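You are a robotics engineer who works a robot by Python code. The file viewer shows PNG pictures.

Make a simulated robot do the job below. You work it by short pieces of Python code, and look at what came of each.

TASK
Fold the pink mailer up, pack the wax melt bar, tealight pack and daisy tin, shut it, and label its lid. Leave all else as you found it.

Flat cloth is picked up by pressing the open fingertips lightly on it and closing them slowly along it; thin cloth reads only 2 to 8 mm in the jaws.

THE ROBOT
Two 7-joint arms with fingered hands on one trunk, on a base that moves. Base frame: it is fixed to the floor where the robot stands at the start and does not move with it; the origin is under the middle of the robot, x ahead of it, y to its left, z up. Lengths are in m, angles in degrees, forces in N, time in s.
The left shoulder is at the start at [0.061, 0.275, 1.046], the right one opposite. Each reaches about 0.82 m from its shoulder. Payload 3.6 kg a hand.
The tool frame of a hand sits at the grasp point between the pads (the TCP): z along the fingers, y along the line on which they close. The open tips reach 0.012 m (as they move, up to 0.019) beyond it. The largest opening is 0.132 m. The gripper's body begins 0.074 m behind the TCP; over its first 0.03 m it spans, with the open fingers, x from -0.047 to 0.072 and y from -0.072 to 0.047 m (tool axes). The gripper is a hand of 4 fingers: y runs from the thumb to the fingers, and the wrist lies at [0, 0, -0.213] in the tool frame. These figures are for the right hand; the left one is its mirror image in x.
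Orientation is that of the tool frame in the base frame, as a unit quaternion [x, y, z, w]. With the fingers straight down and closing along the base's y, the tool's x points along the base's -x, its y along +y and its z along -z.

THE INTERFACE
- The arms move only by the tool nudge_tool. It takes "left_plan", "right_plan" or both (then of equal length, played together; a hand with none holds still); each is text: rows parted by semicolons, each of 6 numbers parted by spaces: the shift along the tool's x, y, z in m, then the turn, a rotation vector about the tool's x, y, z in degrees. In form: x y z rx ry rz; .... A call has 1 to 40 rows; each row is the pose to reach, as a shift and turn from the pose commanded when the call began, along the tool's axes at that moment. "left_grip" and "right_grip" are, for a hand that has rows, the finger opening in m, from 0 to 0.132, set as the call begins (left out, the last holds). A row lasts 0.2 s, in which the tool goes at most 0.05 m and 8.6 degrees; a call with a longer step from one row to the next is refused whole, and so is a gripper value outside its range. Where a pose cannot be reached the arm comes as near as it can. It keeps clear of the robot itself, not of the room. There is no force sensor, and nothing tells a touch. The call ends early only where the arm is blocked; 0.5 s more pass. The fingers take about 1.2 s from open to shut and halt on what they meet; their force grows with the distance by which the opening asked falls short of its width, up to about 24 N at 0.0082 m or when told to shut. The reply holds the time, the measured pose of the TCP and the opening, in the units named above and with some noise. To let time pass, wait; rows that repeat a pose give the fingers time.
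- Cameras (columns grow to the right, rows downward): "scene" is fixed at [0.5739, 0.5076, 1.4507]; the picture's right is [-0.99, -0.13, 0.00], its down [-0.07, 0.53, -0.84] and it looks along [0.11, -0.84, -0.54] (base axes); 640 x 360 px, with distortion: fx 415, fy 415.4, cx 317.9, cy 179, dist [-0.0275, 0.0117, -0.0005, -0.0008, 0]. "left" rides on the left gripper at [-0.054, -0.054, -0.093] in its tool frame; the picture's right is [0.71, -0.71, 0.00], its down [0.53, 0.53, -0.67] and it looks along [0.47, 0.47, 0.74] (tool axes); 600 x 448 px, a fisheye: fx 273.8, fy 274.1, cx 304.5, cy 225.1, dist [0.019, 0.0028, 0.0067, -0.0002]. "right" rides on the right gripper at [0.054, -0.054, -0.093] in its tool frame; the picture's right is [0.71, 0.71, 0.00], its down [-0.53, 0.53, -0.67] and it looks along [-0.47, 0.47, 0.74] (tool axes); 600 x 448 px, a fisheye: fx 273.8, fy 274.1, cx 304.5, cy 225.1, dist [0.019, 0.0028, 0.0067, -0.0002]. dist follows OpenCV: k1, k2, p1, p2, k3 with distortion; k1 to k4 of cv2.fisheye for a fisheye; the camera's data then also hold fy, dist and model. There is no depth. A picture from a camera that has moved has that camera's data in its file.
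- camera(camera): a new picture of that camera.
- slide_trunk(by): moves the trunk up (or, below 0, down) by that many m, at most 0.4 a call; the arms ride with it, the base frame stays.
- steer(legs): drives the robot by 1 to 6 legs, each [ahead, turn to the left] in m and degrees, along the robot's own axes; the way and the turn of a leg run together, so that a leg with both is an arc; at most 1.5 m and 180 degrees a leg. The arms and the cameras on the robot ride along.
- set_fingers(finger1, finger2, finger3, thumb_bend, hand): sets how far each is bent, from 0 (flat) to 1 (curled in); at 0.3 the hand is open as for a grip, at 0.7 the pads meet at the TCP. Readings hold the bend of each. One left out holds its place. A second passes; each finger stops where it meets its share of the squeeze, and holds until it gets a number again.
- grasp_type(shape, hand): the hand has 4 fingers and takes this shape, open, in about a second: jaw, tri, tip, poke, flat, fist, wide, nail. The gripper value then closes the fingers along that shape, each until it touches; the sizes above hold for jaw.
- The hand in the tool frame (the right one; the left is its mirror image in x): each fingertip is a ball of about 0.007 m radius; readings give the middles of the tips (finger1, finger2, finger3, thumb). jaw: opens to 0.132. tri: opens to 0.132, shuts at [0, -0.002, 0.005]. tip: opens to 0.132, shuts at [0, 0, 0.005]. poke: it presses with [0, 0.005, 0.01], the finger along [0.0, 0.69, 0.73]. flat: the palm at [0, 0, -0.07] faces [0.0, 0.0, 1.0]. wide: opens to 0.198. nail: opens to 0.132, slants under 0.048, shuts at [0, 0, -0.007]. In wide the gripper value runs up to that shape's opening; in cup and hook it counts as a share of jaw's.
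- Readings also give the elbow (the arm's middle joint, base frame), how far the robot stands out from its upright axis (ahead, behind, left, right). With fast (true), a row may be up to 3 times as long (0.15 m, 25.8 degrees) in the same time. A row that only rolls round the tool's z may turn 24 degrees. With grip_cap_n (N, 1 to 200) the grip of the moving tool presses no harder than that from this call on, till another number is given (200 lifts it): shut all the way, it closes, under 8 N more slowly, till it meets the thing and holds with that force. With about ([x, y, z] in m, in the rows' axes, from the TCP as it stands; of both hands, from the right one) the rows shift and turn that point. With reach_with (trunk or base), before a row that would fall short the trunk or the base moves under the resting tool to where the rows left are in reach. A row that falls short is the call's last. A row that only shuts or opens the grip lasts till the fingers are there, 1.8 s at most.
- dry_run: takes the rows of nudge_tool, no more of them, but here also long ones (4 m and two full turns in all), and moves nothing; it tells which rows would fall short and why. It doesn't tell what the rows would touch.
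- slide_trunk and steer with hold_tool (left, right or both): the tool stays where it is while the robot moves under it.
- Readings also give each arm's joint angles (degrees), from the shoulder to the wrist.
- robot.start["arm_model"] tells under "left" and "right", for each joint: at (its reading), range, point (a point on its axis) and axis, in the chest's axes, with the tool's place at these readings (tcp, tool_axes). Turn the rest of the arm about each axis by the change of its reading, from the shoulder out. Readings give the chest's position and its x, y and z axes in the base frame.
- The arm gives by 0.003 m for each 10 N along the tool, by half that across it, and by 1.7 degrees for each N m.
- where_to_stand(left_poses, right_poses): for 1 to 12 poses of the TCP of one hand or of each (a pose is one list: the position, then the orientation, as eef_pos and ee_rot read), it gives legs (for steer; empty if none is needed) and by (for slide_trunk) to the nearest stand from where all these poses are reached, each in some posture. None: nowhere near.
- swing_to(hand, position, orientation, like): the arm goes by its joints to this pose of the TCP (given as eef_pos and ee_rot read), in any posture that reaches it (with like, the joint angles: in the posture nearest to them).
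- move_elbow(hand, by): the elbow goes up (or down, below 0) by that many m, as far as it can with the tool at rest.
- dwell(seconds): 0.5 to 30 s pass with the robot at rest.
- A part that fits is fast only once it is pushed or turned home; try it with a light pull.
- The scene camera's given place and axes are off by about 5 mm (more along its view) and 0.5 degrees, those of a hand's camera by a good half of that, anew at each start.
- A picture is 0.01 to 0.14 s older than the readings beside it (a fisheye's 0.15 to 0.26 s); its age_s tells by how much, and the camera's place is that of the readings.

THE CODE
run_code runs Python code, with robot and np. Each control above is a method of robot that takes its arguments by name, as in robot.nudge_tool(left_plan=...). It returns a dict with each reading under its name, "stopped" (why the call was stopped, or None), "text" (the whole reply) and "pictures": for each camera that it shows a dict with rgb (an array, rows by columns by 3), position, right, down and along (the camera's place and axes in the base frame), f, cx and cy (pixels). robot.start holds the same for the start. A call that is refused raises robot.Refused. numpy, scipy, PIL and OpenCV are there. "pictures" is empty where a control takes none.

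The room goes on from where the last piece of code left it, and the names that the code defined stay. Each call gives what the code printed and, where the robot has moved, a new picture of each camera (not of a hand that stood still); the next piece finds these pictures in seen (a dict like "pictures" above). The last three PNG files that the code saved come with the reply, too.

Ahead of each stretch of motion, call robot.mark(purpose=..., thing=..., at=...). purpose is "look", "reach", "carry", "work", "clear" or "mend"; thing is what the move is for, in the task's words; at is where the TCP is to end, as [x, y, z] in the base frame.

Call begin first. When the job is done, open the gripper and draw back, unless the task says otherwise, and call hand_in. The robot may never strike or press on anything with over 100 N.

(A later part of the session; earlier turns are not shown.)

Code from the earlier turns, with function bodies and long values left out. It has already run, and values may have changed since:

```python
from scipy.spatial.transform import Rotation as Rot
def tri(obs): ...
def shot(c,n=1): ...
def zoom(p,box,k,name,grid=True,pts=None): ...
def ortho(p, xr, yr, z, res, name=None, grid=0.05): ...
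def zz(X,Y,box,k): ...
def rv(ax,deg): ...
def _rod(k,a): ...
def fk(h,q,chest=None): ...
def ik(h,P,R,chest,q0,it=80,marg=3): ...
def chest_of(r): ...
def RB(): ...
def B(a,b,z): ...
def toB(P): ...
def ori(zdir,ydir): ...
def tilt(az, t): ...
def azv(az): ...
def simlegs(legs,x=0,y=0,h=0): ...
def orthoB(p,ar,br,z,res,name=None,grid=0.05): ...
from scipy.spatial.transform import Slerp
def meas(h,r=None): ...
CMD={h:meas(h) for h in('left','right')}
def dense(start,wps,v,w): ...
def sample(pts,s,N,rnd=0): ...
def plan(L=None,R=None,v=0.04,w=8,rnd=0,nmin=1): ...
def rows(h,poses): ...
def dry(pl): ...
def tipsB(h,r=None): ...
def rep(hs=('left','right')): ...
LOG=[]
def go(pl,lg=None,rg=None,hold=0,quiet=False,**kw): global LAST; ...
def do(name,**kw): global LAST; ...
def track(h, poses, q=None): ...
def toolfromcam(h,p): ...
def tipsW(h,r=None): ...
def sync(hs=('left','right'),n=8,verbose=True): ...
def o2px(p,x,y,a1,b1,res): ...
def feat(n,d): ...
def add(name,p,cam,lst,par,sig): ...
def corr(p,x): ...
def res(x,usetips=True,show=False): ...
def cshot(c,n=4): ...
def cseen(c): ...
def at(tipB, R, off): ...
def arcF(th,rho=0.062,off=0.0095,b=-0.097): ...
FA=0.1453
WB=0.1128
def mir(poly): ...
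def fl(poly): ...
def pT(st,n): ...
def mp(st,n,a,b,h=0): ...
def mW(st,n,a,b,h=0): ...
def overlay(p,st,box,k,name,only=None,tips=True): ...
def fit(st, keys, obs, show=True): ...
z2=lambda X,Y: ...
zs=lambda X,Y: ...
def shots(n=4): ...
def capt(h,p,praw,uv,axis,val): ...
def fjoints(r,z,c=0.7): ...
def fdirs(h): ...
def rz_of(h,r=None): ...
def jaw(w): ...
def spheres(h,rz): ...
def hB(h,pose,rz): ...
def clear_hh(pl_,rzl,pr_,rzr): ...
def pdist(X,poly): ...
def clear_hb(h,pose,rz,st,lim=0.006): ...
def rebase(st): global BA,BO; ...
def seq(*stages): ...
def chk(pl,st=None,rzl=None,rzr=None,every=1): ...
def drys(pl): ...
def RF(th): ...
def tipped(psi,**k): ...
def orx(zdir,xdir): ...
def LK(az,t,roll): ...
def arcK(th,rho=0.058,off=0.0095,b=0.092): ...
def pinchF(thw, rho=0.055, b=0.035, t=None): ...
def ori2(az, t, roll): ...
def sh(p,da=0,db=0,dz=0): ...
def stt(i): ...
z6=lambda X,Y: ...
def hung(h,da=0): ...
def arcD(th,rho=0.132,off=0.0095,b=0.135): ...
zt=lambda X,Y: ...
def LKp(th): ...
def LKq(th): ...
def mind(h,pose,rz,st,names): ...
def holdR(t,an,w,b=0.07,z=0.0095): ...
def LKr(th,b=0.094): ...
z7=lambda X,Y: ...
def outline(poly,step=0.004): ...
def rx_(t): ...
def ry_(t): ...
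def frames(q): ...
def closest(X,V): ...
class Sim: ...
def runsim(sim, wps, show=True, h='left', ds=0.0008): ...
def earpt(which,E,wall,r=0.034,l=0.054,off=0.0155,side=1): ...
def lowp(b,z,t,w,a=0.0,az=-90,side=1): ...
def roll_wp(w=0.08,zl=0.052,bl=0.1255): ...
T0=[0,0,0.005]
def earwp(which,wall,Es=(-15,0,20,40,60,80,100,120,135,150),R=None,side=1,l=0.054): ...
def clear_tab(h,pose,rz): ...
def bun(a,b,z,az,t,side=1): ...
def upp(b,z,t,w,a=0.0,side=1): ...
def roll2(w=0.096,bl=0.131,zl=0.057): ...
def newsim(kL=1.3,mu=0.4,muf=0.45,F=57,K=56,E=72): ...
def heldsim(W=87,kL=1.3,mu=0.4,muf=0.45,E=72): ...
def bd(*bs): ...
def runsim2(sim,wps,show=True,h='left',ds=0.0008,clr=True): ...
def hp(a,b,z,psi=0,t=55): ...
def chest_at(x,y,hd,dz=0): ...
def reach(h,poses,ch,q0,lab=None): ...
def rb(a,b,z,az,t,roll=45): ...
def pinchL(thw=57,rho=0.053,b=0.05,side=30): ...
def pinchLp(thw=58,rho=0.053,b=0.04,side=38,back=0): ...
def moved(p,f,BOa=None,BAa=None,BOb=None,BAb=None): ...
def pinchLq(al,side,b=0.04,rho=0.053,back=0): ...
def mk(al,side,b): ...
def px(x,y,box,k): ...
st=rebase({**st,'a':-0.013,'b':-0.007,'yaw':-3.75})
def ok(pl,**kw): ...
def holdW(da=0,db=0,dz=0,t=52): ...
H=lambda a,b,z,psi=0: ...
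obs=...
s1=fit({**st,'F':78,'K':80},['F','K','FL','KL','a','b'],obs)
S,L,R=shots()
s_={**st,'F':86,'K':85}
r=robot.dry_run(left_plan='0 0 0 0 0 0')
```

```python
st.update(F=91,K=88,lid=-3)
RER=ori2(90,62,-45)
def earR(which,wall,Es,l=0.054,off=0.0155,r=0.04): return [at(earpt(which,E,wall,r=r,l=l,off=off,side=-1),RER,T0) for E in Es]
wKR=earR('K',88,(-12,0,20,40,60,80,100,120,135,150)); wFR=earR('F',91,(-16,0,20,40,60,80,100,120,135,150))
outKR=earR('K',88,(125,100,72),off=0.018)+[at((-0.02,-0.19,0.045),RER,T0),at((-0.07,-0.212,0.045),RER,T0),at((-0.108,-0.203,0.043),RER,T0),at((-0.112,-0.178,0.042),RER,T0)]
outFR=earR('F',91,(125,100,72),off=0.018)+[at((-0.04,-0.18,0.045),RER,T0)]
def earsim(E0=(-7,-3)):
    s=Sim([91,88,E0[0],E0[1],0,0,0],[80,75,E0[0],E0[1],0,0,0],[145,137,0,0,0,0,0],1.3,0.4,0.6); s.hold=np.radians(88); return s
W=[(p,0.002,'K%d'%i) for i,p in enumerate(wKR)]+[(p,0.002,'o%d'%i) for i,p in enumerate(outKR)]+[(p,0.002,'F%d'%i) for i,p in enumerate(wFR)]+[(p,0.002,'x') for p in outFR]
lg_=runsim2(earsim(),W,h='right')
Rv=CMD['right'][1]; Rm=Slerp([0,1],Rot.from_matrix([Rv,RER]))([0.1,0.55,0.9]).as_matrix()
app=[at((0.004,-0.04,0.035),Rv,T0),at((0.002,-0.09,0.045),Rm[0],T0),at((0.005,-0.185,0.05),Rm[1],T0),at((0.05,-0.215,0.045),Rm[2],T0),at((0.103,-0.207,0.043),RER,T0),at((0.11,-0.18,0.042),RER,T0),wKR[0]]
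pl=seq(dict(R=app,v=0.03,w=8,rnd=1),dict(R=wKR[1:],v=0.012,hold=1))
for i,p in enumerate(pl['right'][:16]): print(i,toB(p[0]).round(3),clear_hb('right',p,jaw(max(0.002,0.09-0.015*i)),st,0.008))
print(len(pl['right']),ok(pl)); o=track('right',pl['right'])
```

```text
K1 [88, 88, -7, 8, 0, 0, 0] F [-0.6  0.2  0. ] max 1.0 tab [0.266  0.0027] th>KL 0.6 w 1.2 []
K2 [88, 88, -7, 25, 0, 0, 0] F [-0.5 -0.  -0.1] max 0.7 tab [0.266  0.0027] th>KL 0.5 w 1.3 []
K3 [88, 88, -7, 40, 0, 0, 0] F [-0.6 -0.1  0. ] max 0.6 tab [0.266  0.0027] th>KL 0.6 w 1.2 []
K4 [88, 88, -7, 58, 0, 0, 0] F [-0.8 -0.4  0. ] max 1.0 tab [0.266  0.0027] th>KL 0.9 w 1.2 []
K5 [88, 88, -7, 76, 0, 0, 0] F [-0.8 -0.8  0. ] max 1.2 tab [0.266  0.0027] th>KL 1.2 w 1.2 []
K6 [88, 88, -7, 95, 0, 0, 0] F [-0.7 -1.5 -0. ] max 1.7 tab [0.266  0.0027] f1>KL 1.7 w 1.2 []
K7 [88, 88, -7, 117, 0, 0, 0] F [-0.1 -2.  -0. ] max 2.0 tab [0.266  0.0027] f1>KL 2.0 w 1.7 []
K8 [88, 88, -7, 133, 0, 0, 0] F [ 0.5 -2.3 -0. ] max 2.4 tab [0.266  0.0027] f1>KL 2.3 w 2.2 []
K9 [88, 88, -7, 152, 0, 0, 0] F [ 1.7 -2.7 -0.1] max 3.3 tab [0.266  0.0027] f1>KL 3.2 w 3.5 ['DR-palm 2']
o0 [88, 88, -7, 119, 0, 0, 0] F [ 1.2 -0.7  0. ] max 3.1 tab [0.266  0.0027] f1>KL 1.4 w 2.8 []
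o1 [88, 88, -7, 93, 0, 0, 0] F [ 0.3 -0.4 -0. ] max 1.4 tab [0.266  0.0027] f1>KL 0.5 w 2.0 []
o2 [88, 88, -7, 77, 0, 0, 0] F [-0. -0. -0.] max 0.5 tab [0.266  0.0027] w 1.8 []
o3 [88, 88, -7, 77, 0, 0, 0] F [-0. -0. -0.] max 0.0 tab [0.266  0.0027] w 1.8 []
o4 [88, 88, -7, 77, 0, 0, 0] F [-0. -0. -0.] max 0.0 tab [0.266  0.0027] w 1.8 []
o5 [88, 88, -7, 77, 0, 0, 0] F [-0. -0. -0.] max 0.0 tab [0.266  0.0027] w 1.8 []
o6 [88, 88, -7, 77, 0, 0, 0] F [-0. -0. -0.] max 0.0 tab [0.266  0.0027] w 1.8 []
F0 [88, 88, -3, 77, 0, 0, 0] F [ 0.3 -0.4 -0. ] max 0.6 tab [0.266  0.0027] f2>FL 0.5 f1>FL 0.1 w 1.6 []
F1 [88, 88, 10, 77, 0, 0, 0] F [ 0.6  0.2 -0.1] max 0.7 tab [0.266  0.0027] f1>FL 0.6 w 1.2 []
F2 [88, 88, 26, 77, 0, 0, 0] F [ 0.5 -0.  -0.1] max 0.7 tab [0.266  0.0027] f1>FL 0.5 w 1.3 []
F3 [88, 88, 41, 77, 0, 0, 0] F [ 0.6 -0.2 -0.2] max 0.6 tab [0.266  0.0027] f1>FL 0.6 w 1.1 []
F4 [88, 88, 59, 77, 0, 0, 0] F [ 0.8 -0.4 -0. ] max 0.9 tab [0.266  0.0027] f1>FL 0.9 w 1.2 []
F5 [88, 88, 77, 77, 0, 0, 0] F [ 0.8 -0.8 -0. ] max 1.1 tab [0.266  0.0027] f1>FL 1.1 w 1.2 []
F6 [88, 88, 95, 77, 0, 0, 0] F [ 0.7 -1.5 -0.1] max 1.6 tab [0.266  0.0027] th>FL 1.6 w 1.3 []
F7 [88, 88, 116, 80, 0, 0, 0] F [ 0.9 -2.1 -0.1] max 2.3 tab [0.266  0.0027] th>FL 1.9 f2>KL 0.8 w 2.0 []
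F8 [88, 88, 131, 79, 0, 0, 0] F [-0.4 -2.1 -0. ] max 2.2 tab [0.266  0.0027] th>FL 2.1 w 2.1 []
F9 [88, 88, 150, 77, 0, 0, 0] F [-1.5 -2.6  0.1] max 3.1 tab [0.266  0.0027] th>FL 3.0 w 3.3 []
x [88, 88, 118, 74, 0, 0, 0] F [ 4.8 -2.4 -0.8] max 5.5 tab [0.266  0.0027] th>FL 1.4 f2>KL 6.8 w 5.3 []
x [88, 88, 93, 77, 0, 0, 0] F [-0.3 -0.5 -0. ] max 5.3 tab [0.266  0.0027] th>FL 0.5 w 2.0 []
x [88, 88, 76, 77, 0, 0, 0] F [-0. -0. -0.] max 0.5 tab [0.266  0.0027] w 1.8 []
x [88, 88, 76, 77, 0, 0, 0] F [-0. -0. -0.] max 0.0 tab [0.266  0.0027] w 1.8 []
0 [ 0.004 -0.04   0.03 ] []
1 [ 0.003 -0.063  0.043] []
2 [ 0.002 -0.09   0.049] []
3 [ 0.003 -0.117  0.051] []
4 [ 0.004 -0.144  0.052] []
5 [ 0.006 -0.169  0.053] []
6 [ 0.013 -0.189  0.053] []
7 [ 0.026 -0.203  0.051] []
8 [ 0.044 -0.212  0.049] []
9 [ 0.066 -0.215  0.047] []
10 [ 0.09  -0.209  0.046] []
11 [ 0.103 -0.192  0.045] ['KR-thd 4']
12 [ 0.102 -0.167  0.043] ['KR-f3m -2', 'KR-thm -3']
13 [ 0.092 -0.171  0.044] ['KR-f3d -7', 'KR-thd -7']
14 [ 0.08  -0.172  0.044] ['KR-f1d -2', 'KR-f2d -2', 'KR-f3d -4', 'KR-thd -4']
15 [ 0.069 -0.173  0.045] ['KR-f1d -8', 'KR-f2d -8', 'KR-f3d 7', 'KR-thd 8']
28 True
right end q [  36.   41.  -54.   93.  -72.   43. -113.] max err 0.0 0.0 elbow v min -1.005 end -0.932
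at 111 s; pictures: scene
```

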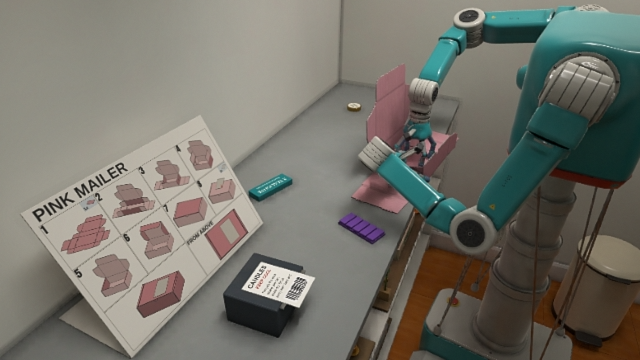

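```python
RER=ori2(90,70,-45); RERF=ori2(78,70,-57)
wKR=earR('K',88,(-12,0,20,40,60,80,100,120,135,150))
def earF(Es,off=0.0155,r=0.044,l=0.054): return [at(earpt('F',E,86,r=r,l=l,off=off,side=-1),RERF,T0) for E in Es]
wFR=earF((-20,0,20,40,60,80,100,120,135,150))
outKR=earR('K',88,(125,100,74),off=0.018)+[at((-0.02,-0.19,0.045),RER,T0),at((-0.07,-0.213,0.046),RERF,T0),at((-0.11,-0.203,0.046),RERF,T0),at((-0.116,-0.18,0.046),RERF,T0)]
outFR=[at((-0.03,-0.09,0.05),RERF,T0),at((-0.027,-0.115,0.055),RERF,T0),at((-0.03,-0.145,0.055),RERF,T0),at((-0.045,-0.18,0.05),RERF,T0)]
def earsim(E0=(-7,-3)):
    s=Sim([86,88,E0[0],E0[1],0,0,0],[80,75,E0[0],E0[1],0,0,0],[145,137,0,0,0,0,0],1.3,0.4,0.6); s.hold=np.radians(86); return s
W=[(p,0.002,'K%d'%i) for i,p in enumerate(wKR)]+[(p,0.002,'o%d'%i) for i,p in enumerate(outKR)]+[(p,0.002,'F%d'%i) for i,p in enumerate(wFR)]+[(p,0.002,'x') for p in outFR]
lg_=runsim2(earsim(),W[6:],h='right') if False else runsim2(earsim(),W,h='right')
```

```text
K1 [86, 86, -7, 10, 0, 0, 0] F [-0.6  0.2 -0. ] max 1.2 tab [0.266  0.0027] th>KL 0.6 w 1.0 []
K2 [86, 86, -7, 25, 0, 0, 0] F [-0.5 -0.  -0.1] max 0.6 tab [0.266  0.0027] th>KL 0.5 w 1.0 []
K3 [86, 86, -7, 40, 0, 0, 0] F [-0.6 -0.1 -0.1] max 0.6 tab [0.266  0.0027] th>KL 0.6 w 0.9 []
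K4 [86, 86, -7, 58, 0, 0, 0] F [-0.8 -0.4  0. ] max 0.9 tab [0.266  0.0027] th>KL 0.9 w 0.9 []
K5 [86, 86, -7, 76, 0, 0, 0] F [-0.8 -0.8  0. ] max 1.1 tab [0.266  0.0027] th>KL 1.1 w 0.9 []
K6 [86, 86, -7, 94, 0, 0, 0] F [-0.7 -1.5 -0. ] max 1.6 tab [0.266  0.0027] f1>KL 1.6 w 0.9 []
K7 [86, 86, -7, 115, 0, 0, 0] F [-0.2 -1.9 -0. ] max 1.9 tab [0.266  0.0027] f1>KL 1.9 w 1.3 []
K8 [86, 86, -7, 131, 0, 0, 0] F [ 0.4 -2.1 -0. ] max 2.1 tab [0.266  0.0027] f1>KL 2.1 w 1.8 []
K9 [86, 86, -7, 148, 0, 0, 0] F [ 1.4 -2.8 -0. ] max 3.2 tab [0.266  0.0027] f1>KL 3.1 w 2.9 []
o0 [86, 86, -7, 118, 0, 0, 0] F [ 1.2 -0.7 -0.1] max 2.9 tab [0.266  0.0027] f1>KL 1.4 w 2.4 []
o1 [86, 86, -7, 92, 0, 0, 0] F [ 0.3 -0.5 -0. ] max 1.4 tab [0.266  0.0027] f1>KL 0.6 w 1.7 []
o2 [86, 86, -7, 75, 0, 0, 0] F [-0. -0. -0.] max 0.5 tab [0.266  0.0027] w 1.5 []
o3 [86, 86, -7, 75, 0, 0, 0] F [-0. -0. -0.] max 0.0 tab [0.266  0.0027] w 1.5 []
o4 [86, 86, -7, 75, 0, 0, 0] F [-0. -0. -0.] max 0.0 tab [0.266  0.0027] w 1.5 []
o5 [86, 86, -7, 75, 0, 0, 0] F [-0. -0. -0.] max 0.0 tab [0.266  0.0027] w 1.5 []
o6 [86, 86, -7, 75, 0, 0, 0] F [-0. -0. -0.] max 0.0 tab [0.266  0.0027] w 1.5 []
F0 [86, 86, -7, 75, 0, 0, 0] F [-0. -0. -0.] max 0.0 tab [0.266  0.0027] w 1.5 []
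F1 [86, 86, 4, 75, 0, 0, 0] F [ 0.5  0.1 -0.2] max 0.6 tab [0.266  0.0027] f1>FL 0.5 w 1.0 []
F2 [86, 86, 20, 75, 0, 0, 0] F [ 0.5  0.  -0.1] max 0.6 tab [0.266  0.0027] f1>FL 0.5 w 1.0 []
F3 [86, 86, 38, 75, 0, 0, 0] F [ 0.7 -0.1  0.1] max 0.7 tab [0.266  0.0027] f1>FL 0.7 w 1.0 []
F4 [88, 86, 56, 75, 0, 0, 0] F [ 0.8 -0.4  0.1] max 0.9 tab [0.266  0.0027] f1>FL 0.9 w 1.0 []
F5 [88, 86, 74, 75, 0, 0, 0] F [ 0.8 -0.8  0.1] max 1.2 tab [0.266  0.0027] f1>FL 1.1 w 1.0 []
F6 [89, 86, 96, 75, 0, 0, 0] F [ 0.8 -1.6 -0.1] max 1.8 tab [0.266  0.0027] th>FL 1.8 w 1.0 []
F7 [86, 86, 117, 75, 0, 0, 0] F [ 0.1 -2.  -0.1] max 2.0 tab [0.266  0.0027] th>FL 2.0 w 1.3 []
F8 [86, 86, 134, 75, 0, 0, 0] F [-0.7 -2.8 -0.1] max 3.0 tab [0.266  0.0027] th>FL 2.9 w 2.2 []
F9 [85, 86, 154, 75, 0, 0, 0] F [-18.7 -23.4  -2.1] max 28.9 tab [0.266  0.0027] f3>F 11.0 f3>FL 17.9 th>FL 1.3 w 13.5 []
x [86, 86, 131, 75, 0, 0, 0] F [-2.4 -0.8  0. ] max 20.0 tab [0.266  0.0027] th>FL 2.5 w 4.2 []
x [86, 86, 101, 75, 0, 0, 0] F [-0.6 -0.7  0.1] max 2.5 tab [0.266  0.0027] th>FL 0.9 w 2.1 []
x [86, 86, 78, 75, 0, 0, 0] F [-0. -0. -0.] max 0.8 tab [0.266  0.0027] w 1.5 []
x [86, 86, 78, 75, 0, 0, 0] F [-0. -0. -0.] max 0.0 tab [0.266  0.0027] w 1.5 []
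at 111 s; pictures: none, as the robot has not moved
```

```python
Rv=CMD['right'][1]; Rm=Slerp([0,1],Rot.from_matrix([Rv,RER]))([0.08,0.5,0.88]).as_matrix()
app=[at((0.004,-0.038,0.033),Rv,T0),at((0.002,-0.09,0.046),Rm[0],T0),at((0.005,-0.185,0.05),Rm[1],T0),at((0.05,-0.217,0.046),Rm[2],T0),at((0.106,-0.21,0.043),RER,T0),at((0.114,-0.18,0.042),RER,T0),wKR[0]]
pl=seq(dict(R=app,v=0.03,w=8,rnd=1),dict(R=wKR[1:],v=0.012,hold=1))
N=len(pl['right']); pl['left']=[sh(CMD['left'],db=0.0025)]*N
for i,p in enumerate(pl['right'][:14]): print(i,toB(p[0]).round(3),clear_hb('right',p,jaw(max(0.002,0.09-0.015*i)),st,0.008))
print(N); o=track('right',pl['right']); assert ok(pl)
robot.mark(purpose="work",thing="pink mailer: right back ear",at=[float(x) for x in pl['right'][-1][0]])
r=go(pl,rg=0.002)
S,L,R=shots()
s_={**st,'KR':148}
overlay(L,s_,(0,0,600,448),2,'l.png'); overlay(R,s_,(0,0,600,448),2,'r.png'); overlay(S,s_,(300,50,480,230),5,'s.png')
```

```text
0 [ 0.004 -0.04   0.031] []
1 [ 0.003 -0.063  0.044] []
2 [ 0.002 -0.09   0.049] []
3 [ 0.003 -0.116  0.052] []
4 [ 0.004 -0.142  0.053] []
5 [ 0.005 -0.167  0.053] []
6 [ 0.01  -0.187  0.053] []
7 [ 0.021 -0.2    0.052] []
8 [ 0.034 -0.209  0.05 ] []
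9 [ 0.05  -0.217  0.049] []
10 [ 0.073 -0.218  0.047] []
11 [ 0.096 -0.21   0.045] []
12 [ 0.107 -0.192  0.044] []
13 [ 0.102 -0.167  0.043] ['KR-f3m -2', 'KR-thm -3']
29
right end q [  27.   34.  -42.   89.  -70.   50. -122.] max err 0.0 0.0 elbow v min -1.006 end -0.907
t 116.5 stopped None
right B [ 0.0355 -0.0781  0.0462] err mm [0.3 0.4 1.1] deg 0.4 w 0.0 jaw bend [0.71, 0.7, 0.71, 0.7] q [  43.   46.  -68.   90.  -40.   34. -138.] elbow v -0.947 z 1.027
   tips tool [[0.0055, -0.0001, 0.0054], [0.0007, 0.0059, 0.0057], [-0.0039, 0.0004, 0.0056], [-0.0002, -0.0055, 0.0056]]
   tips B [[0.0394, -0.0717, 0.048], [0.0402, -0.0741, 0.0408], [0.0331, -0.0739, 0.0414], [0.0315, -0.0716, 0.0478]]
left B [0.0007 0.1041 0.0284] err mm [1.3 0.9 4.4] deg 0.5 w 0.068 fingers bend [0.6, 0.17, 0.64, 0.3] q [  13.   17.   -9.  101. -111.   90. -157.] elbow v -0.114 z 0.895
   tips tool [[-0.0228, -0.0004, 0.0061], [0.0005, 0.0854, -0.0008], [0.0164, -0.0005, 0.0064], [0.0004, -0.0792, 0.0025]]
   tips B [[-0.0, 0.0854, 0.0428], [0.0861, 0.1036, 0.0286], [0.0003, 0.1091, 0.0115], [-0.0785, 0.1038, 0.0265]]
at 117 s; pictures: scene, right, l.png, r.png, s.png
```

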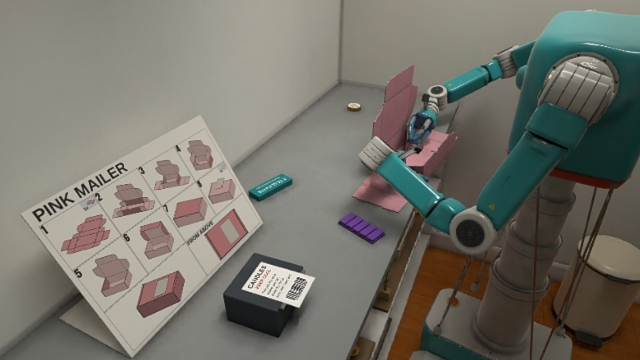

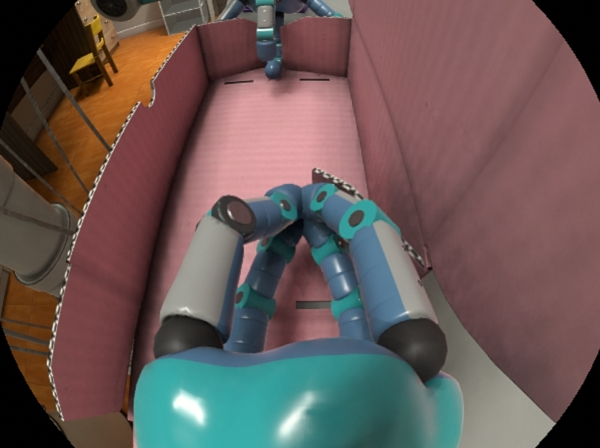

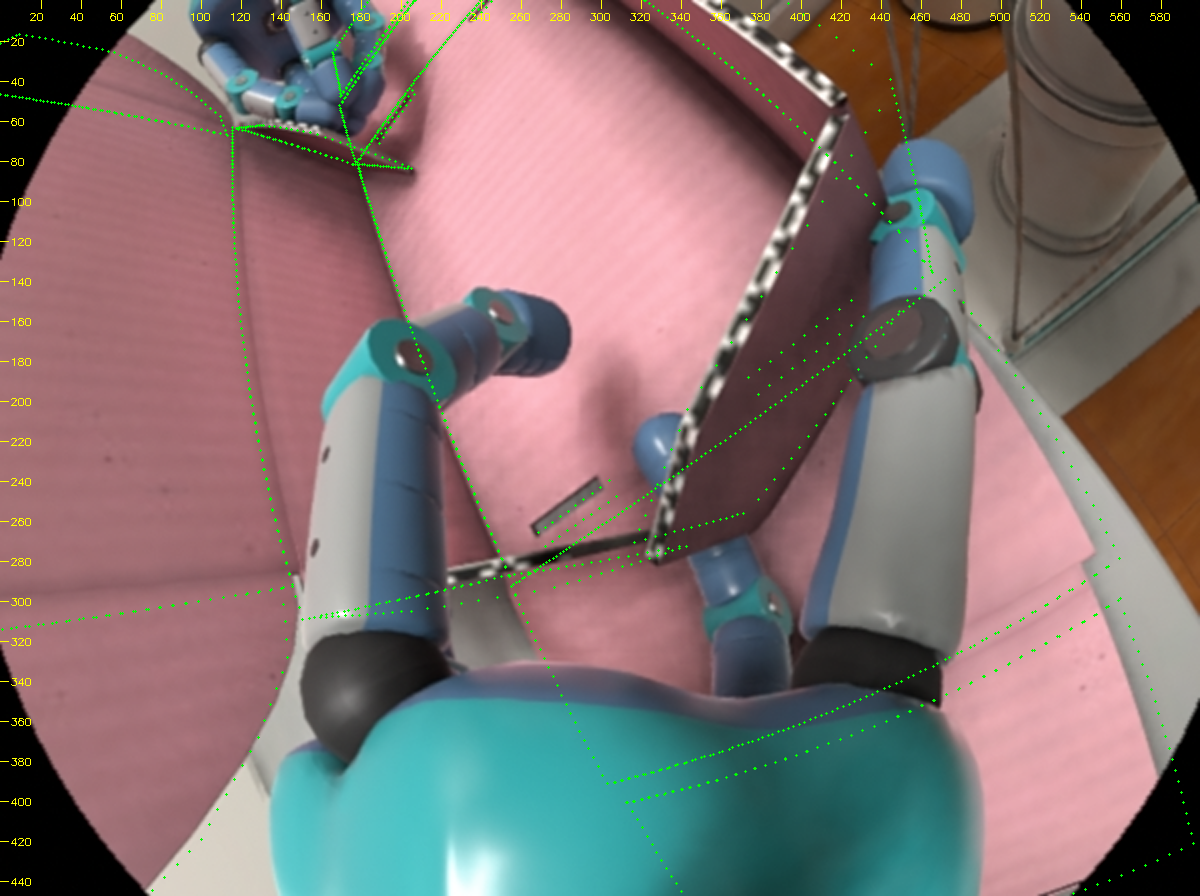

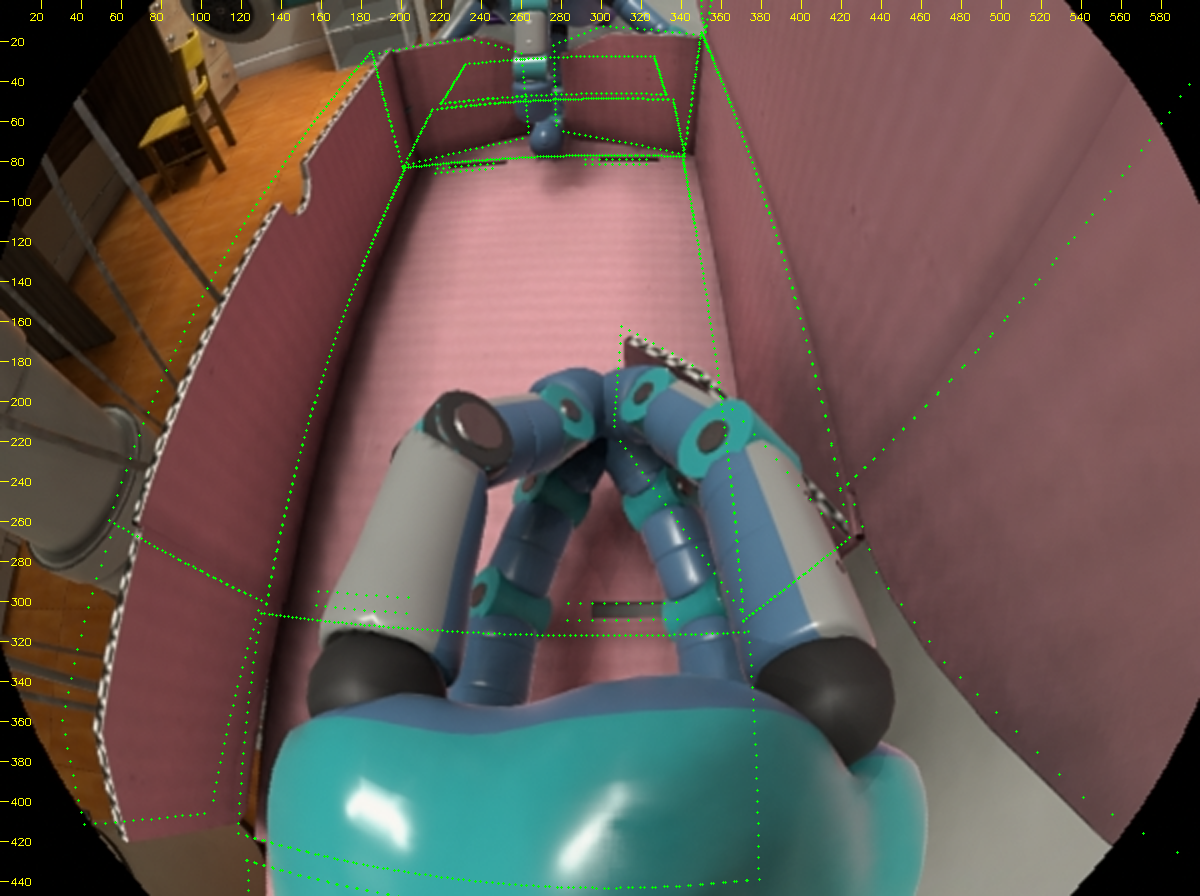

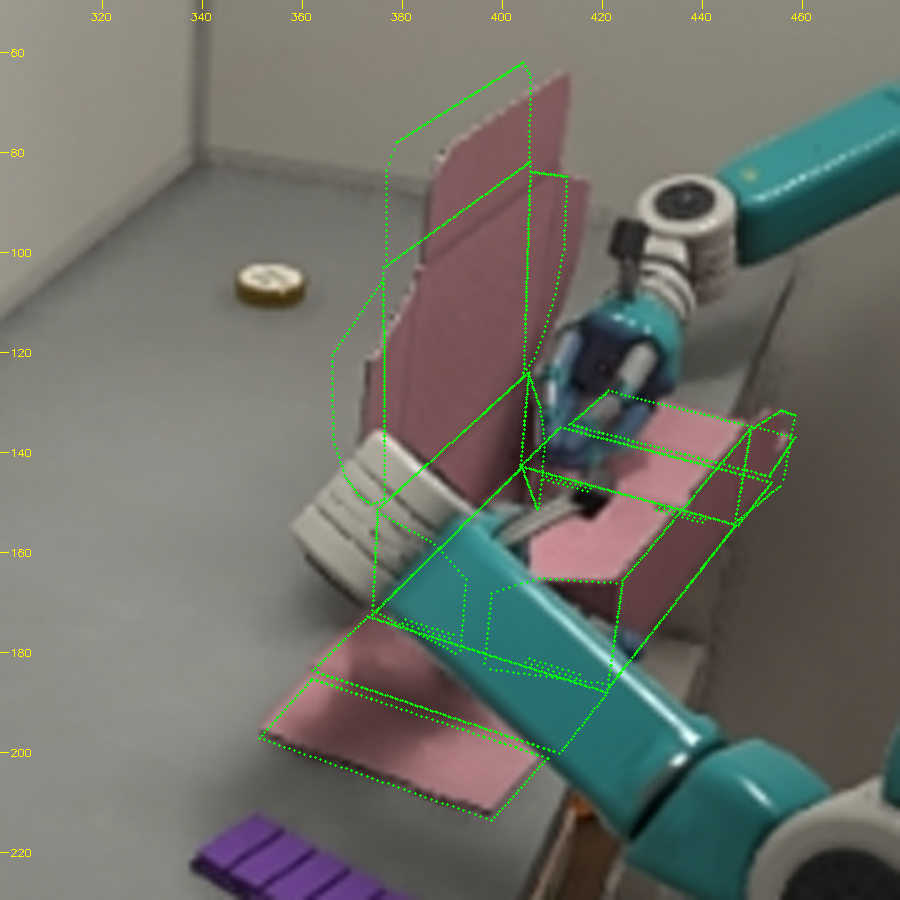

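```python
r=do('set_fingers',finger2=0.10,thumb_bend=0.218,hand='left'); rep(('left',))
S,L,R=shots()
s_={**st,'KR':146,'F':87,'K':87,'a':0.003,'b':-0.002}
overlay(L,s_,(0,0,600,448),2,'l.png'); overlay(R,s_,(0,0,600,448),2,'r.png'); overlay(S,s_,(300,50,480,230),5,'s.png')
```

```text
t 117.8 stopped None
left B [0.0016 0.1035 0.028 ] err mm [2.2 0.2 4. ] deg 0.5 w 0.0733 fingers bend [0.6, 0.0, 0.65, 0.27] q [  13.   17.  -10.  101. -111.   90. -157.] elbow v -0.114 z 0.895
   tips tool [[-0.0228, -0.0004, 0.0061], [-0.0003, 0.1005, -0.0144], [0.0159, -0.0006, 0.0035], [0.0001, -0.0847, -0.0002]]
   tips B [[0.0008, 0.0847, 0.0423], [0.1022, 0.113, 0.0374], [0.0012, 0.1104, 0.0133], [-0.0831, 0.1051, 0.0277]]
at 118 s; pictures: scene, l.png, r.png, s.png
```

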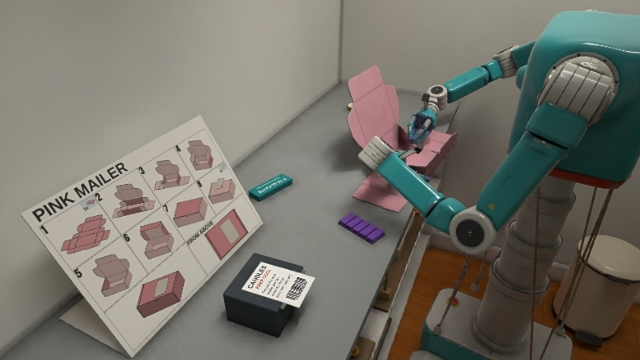

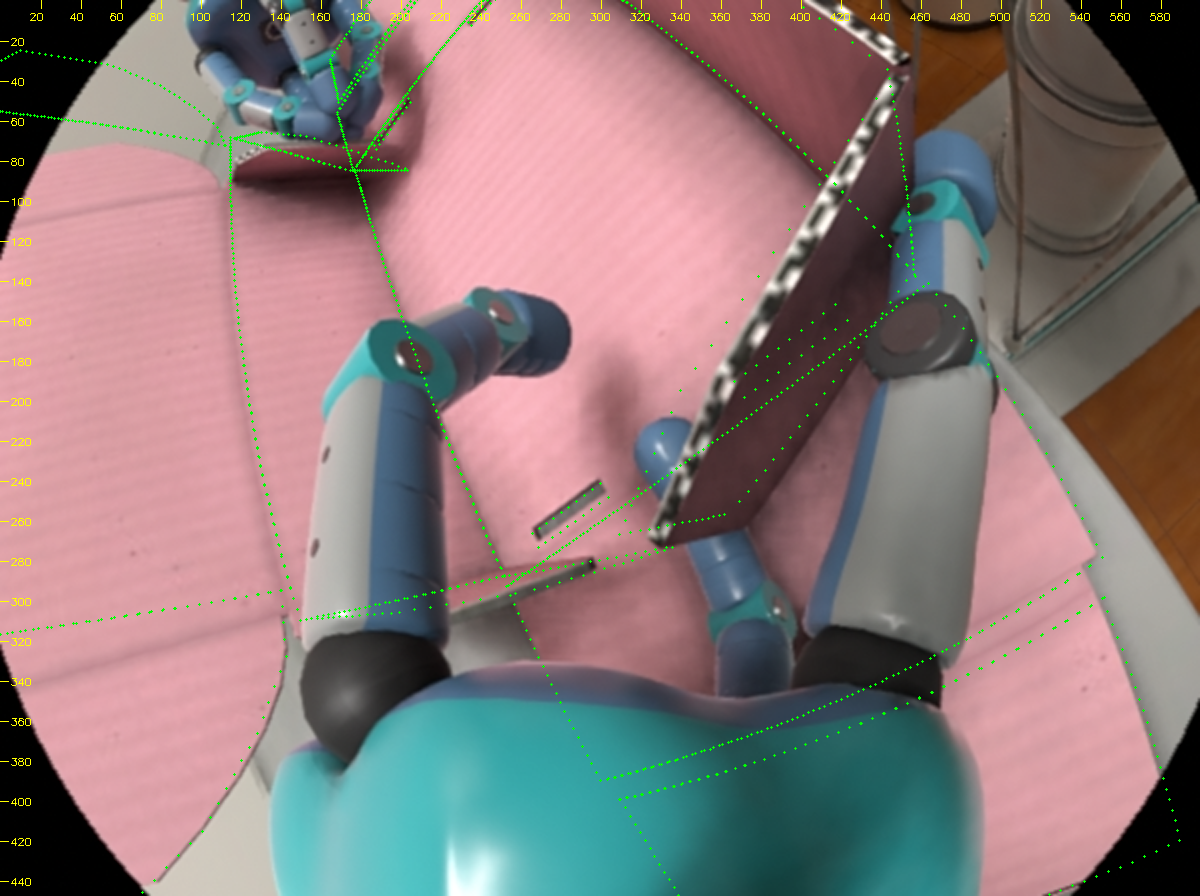

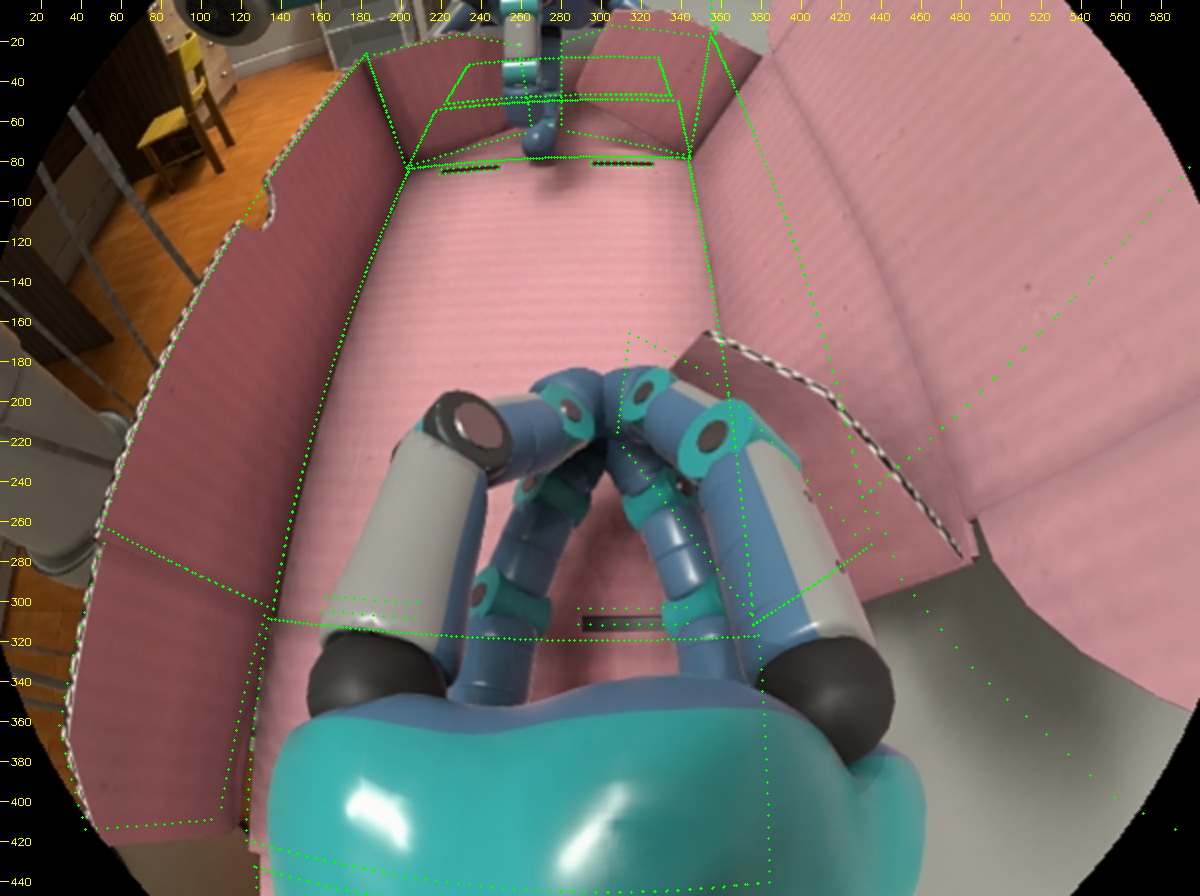

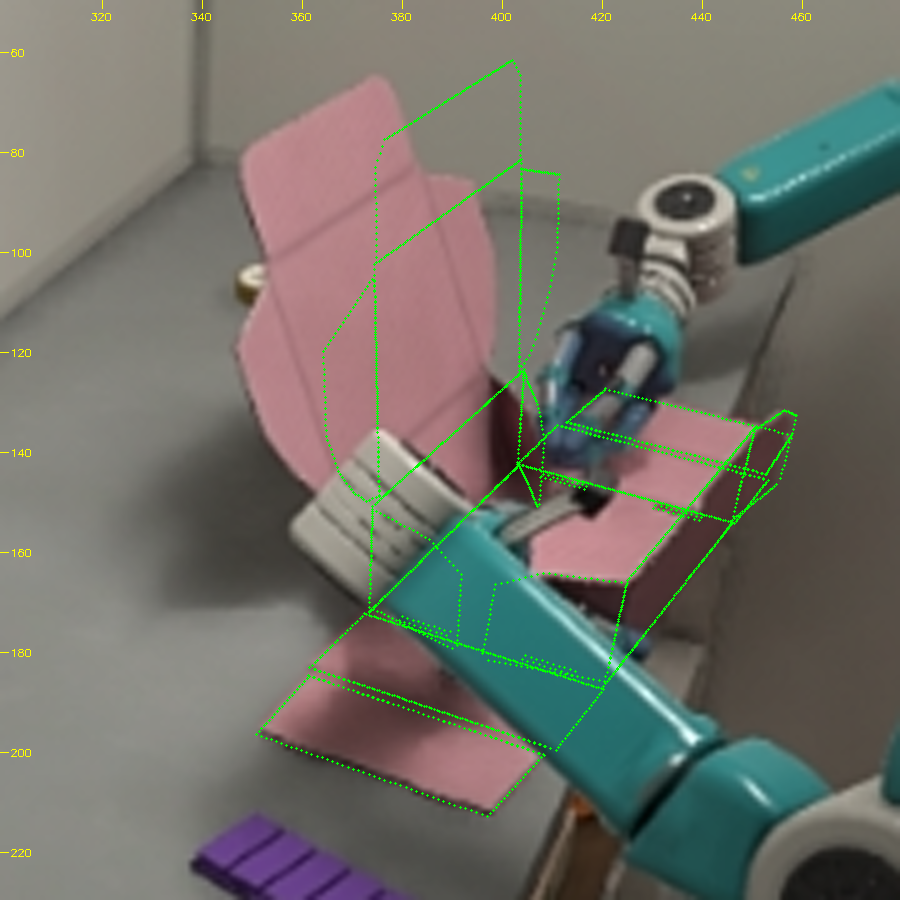

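```python
r=robot.dry_run(left_plan='0 0 0 0 0 0'); W_=np.array(r['left fingertips at the last pose, as now bent (base frame)']); print(((W_-CMD['left'][0])@CMD['left'][1]).round(4))
for r_ in LOG[-14:]:
    if 'left_bend' in r_: print(r_['clock'],r_['left_bend'],np.round(r_['left_fingertips'],4).tolist(),[l for l in r_['text'].split('\n') if ':' in l and not any(l.startswith(k) for k in ('left_','right_','clock','chest','stands','robot x','trunk','left joints','right joints'))])
```

```text
[[-2.37e-02 -1.00e-04  5.90e-03]
 [-2.00e-04  1.01e-01 -1.43e-02]
 [ 1.57e-02 -5.00e-04  4.30e-03]
 [-8.00e-04 -8.28e-02  1.10e-03]]
92.2 [0.7, 0.7, 0.7, 0.68] [[-0.0073, -0.0012, 0.0055], [0.0, 0.0082, 0.0041], [0.008, -0.0006, 0.0052], [-0.0005, -0.008, 0.0038]] []
97.2 [0.55, 0.54, 0.55, 0.55] [[-0.0321, 0.0001, 0.0051], [-0.0005, 0.0316, 0.0059], [0.0315, -0.0001, 0.0051], [-0.0005, -0.032, 0.0056]] ["left hand out of reach, approached as far as the arm can: row 4 (row 4: the arm would meet the robot's body; short by 0.011 m and 2.0 degrees)"]
99.0 [0.55, 0.54, 0.55, 0.55] [[-0.0321, 0.0001, 0.0051], [-0.0005, 0.0316, 0.0059], [0.0315, -0.0001, 0.0051], [-0.0005, -0.032, 0.0056]] []
100.3 [0.6, 0.34, 0.64, 0.37] [[-0.0228, -0.0004, 0.0061], [0.0001, 0.0663, 0.0046], [0.0149, 0.0001, 0.0069], [-0.0003, -0.0817, -0.0021]] []
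101.7 [0.6, 0.06, 0.68, 0.06] [[-0.0228, -0.0004, 0.0061], [-0.0003, 0.0957, -0.0104], [0.0099, -0.0001, 0.0059], [0.0005, -0.1023, -0.0148]] []
104.0 [0.6, 0.0, 0.68, 0.02] [[-0.0228, -0.0004, 0.0061], [0.0001, 0.1013, -0.014], [0.0099, -0.0001, 0.0059], [-0.0006, -0.098, -0.0126]] []
104.9 [0.6, 0.0, 0.68, 0.0] [[-0.0228, -0.0004, 0.0061], [0.0005, 0.1011, -0.0154], [0.0099, -0.0001, 0.0059], [-0.0001, -0.0956, -0.0123]] []
106.0 [0.6, 0.0, 0.63, 0.22] [[-0.0228, -0.0004, 0.0061], [-0.0001, 0.0988, -0.0116], [0.0181, -0.0005, 0.0052], [-0.0001, -0.0914, -0.005]] []
107.0 [0.6, 0.05, 0.67, 0.3] [[-0.0228, -0.0004, 0.0061], [0.0002, 0.0961, -0.0095], [0.0125, 0.0003, 0.0054], [-0.0001, -0.0934, -0.008]] []
108.5 [0.6, 0.07, 0.65, 0.08] [[-0.0228, -0.0004, 0.0061], [0.0, 0.0949, -0.0078], [0.0152, 0.0, 0.0048], [0.0004, -0.0987, -0.0115]] []
109.6 [0.6, 0.12, 0.65, 0.16] [[-0.0228, -0.0004, 0.0061], [0.0003, 0.0912, -0.0065], [0.0161, -0.0003, 0.004], [-0.0003, -0.1024, -0.0149]] []
110.5 [0.6, 0.13, 0.64, 0.27] [[-0.0228, -0.0004, 0.0061], [-0.0001, 0.0899, -0.005], [0.0171, 0.0009, 0.0061], [-0.0008, -0.0822, 0.0015]] []
116.5 [0.6, 0.17, 0.64, 0.3] [[-0.0228, -0.0004, 0.0061], [0.0005, 0.0854, -0.0008], [0.0164, -0.0005, 0.0064], [0.0004, -0.0792, 0.0025]] []
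117.8 [0.6, 0.0, 0.65, 0.27] [[-0.0228, -0.0004, 0.0061], [-0.0003, 0.1005, -0.0144], [0.0159, -0.0006, 0.0035], [0.0001, -0.0847, -0.0002]] []
at 118 s; pictures: scene
```

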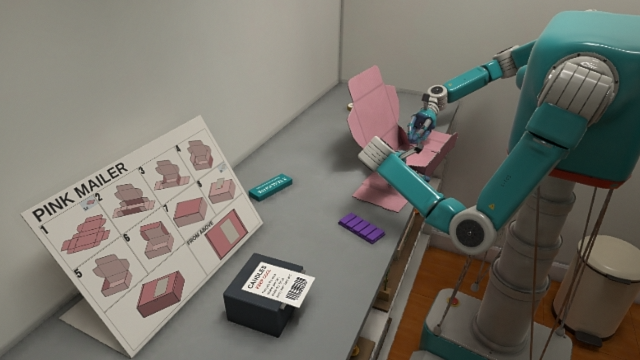

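```python
st=rebase({**st,'a':0.0025,'b':-0.0025,'yaw':-0.2}); st.update(F=87,K=86,KR=75)
RER=ori2(90,70,-45); RERF=ori2(84,70,-51)
outKR=earR('K',86,(125,100,74),off=0.018)+[at((-0.02,-0.19,0.045),RER,T0),at((-0.07,-0.213,0.046),RERF,T0),at((-0.108,-0.205,0.046),RERF,T0)]
pl=plan(R=outKR,v=0.024,rnd=1); assert ok(pl)
robot.mark(purpose="mend",thing="pink mailer: back wall upright again",at=[float(x) for x in CMD['left'][0]])
r=do('set_fingers',finger2=0.135,hand='left'); print(r['left_bend'],r['left_fingertips'])
robot.mark(purpose="reach",thing="pink mailer: right front ear",at=[float(x) for x in pl['right'][-1][0]])
r=go(pl,quiet=True); rep()
S,L,R=shots()
overlay(L,st,(0,0,600,448),2,'l.png'); overlay(R,st,(0,0,600,448),2,'r.png'); overlay(S,st,(300,50,480,230),5,'s.png')
```

```text
[0.6, 0.0, 0.65, 0.22] [[-0.0228, -0.0004, 0.0061], [0.0, 0.0967, -0.0091], [0.0144, 0.0004, 0.0049], [0.0001, -0.0898, -0.0039]]
t 121.5 stopped None
left B [-0.0021  0.1057  0.0285] err mm [ 1.4 -0.1  4.5] deg 0.3 w 0.075 fingers bend [0.6, 0.05, 0.65, 0.24] q [  13.   17.   -9.  101. -111.   90. -156.] elbow v -0.116 z 0.896
   tips tool [[-0.0228, -0.0004, 0.0061], [-0.0004, 0.096, -0.009], [0.0144, 0.0004, 0.0049], [-0.0006, -0.0874, -0.0011]]
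   tips B [[-0.0027, 0.0869, 0.0428], [0.0939, 0.1119, 0.0346], [-0.0017, 0.1106, 0.0141], [-0.0895, 0.1067, 0.0294]]
right B [-0.1104 -0.2102  0.0478] err mm [-2.  -0.5  0.1] deg 0.3 w 0.0 jaw bend [0.71, 0.7, 0.71, 0.7] q [  12.   72.  -55.  118.  -34.   29. -154.] elbow v -1.032 z 1.073
   tips tool [[0.0055, -0.0001, 0.0054], [0.0007, 0.0059, 0.0057], [-0.0039, 0.0004, 0.0056], [-0.0002, -0.0055, 0.0056]]
   tips B [[-0.106, -0.2042, 0.0496], [-0.1054, -0.2066, 0.0424], [-0.1125, -0.2057, 0.043], [-0.1138, -0.2032, 0.0494]]
at 121 s; pictures: scene, right, left, l.png, r.png, s.png
```

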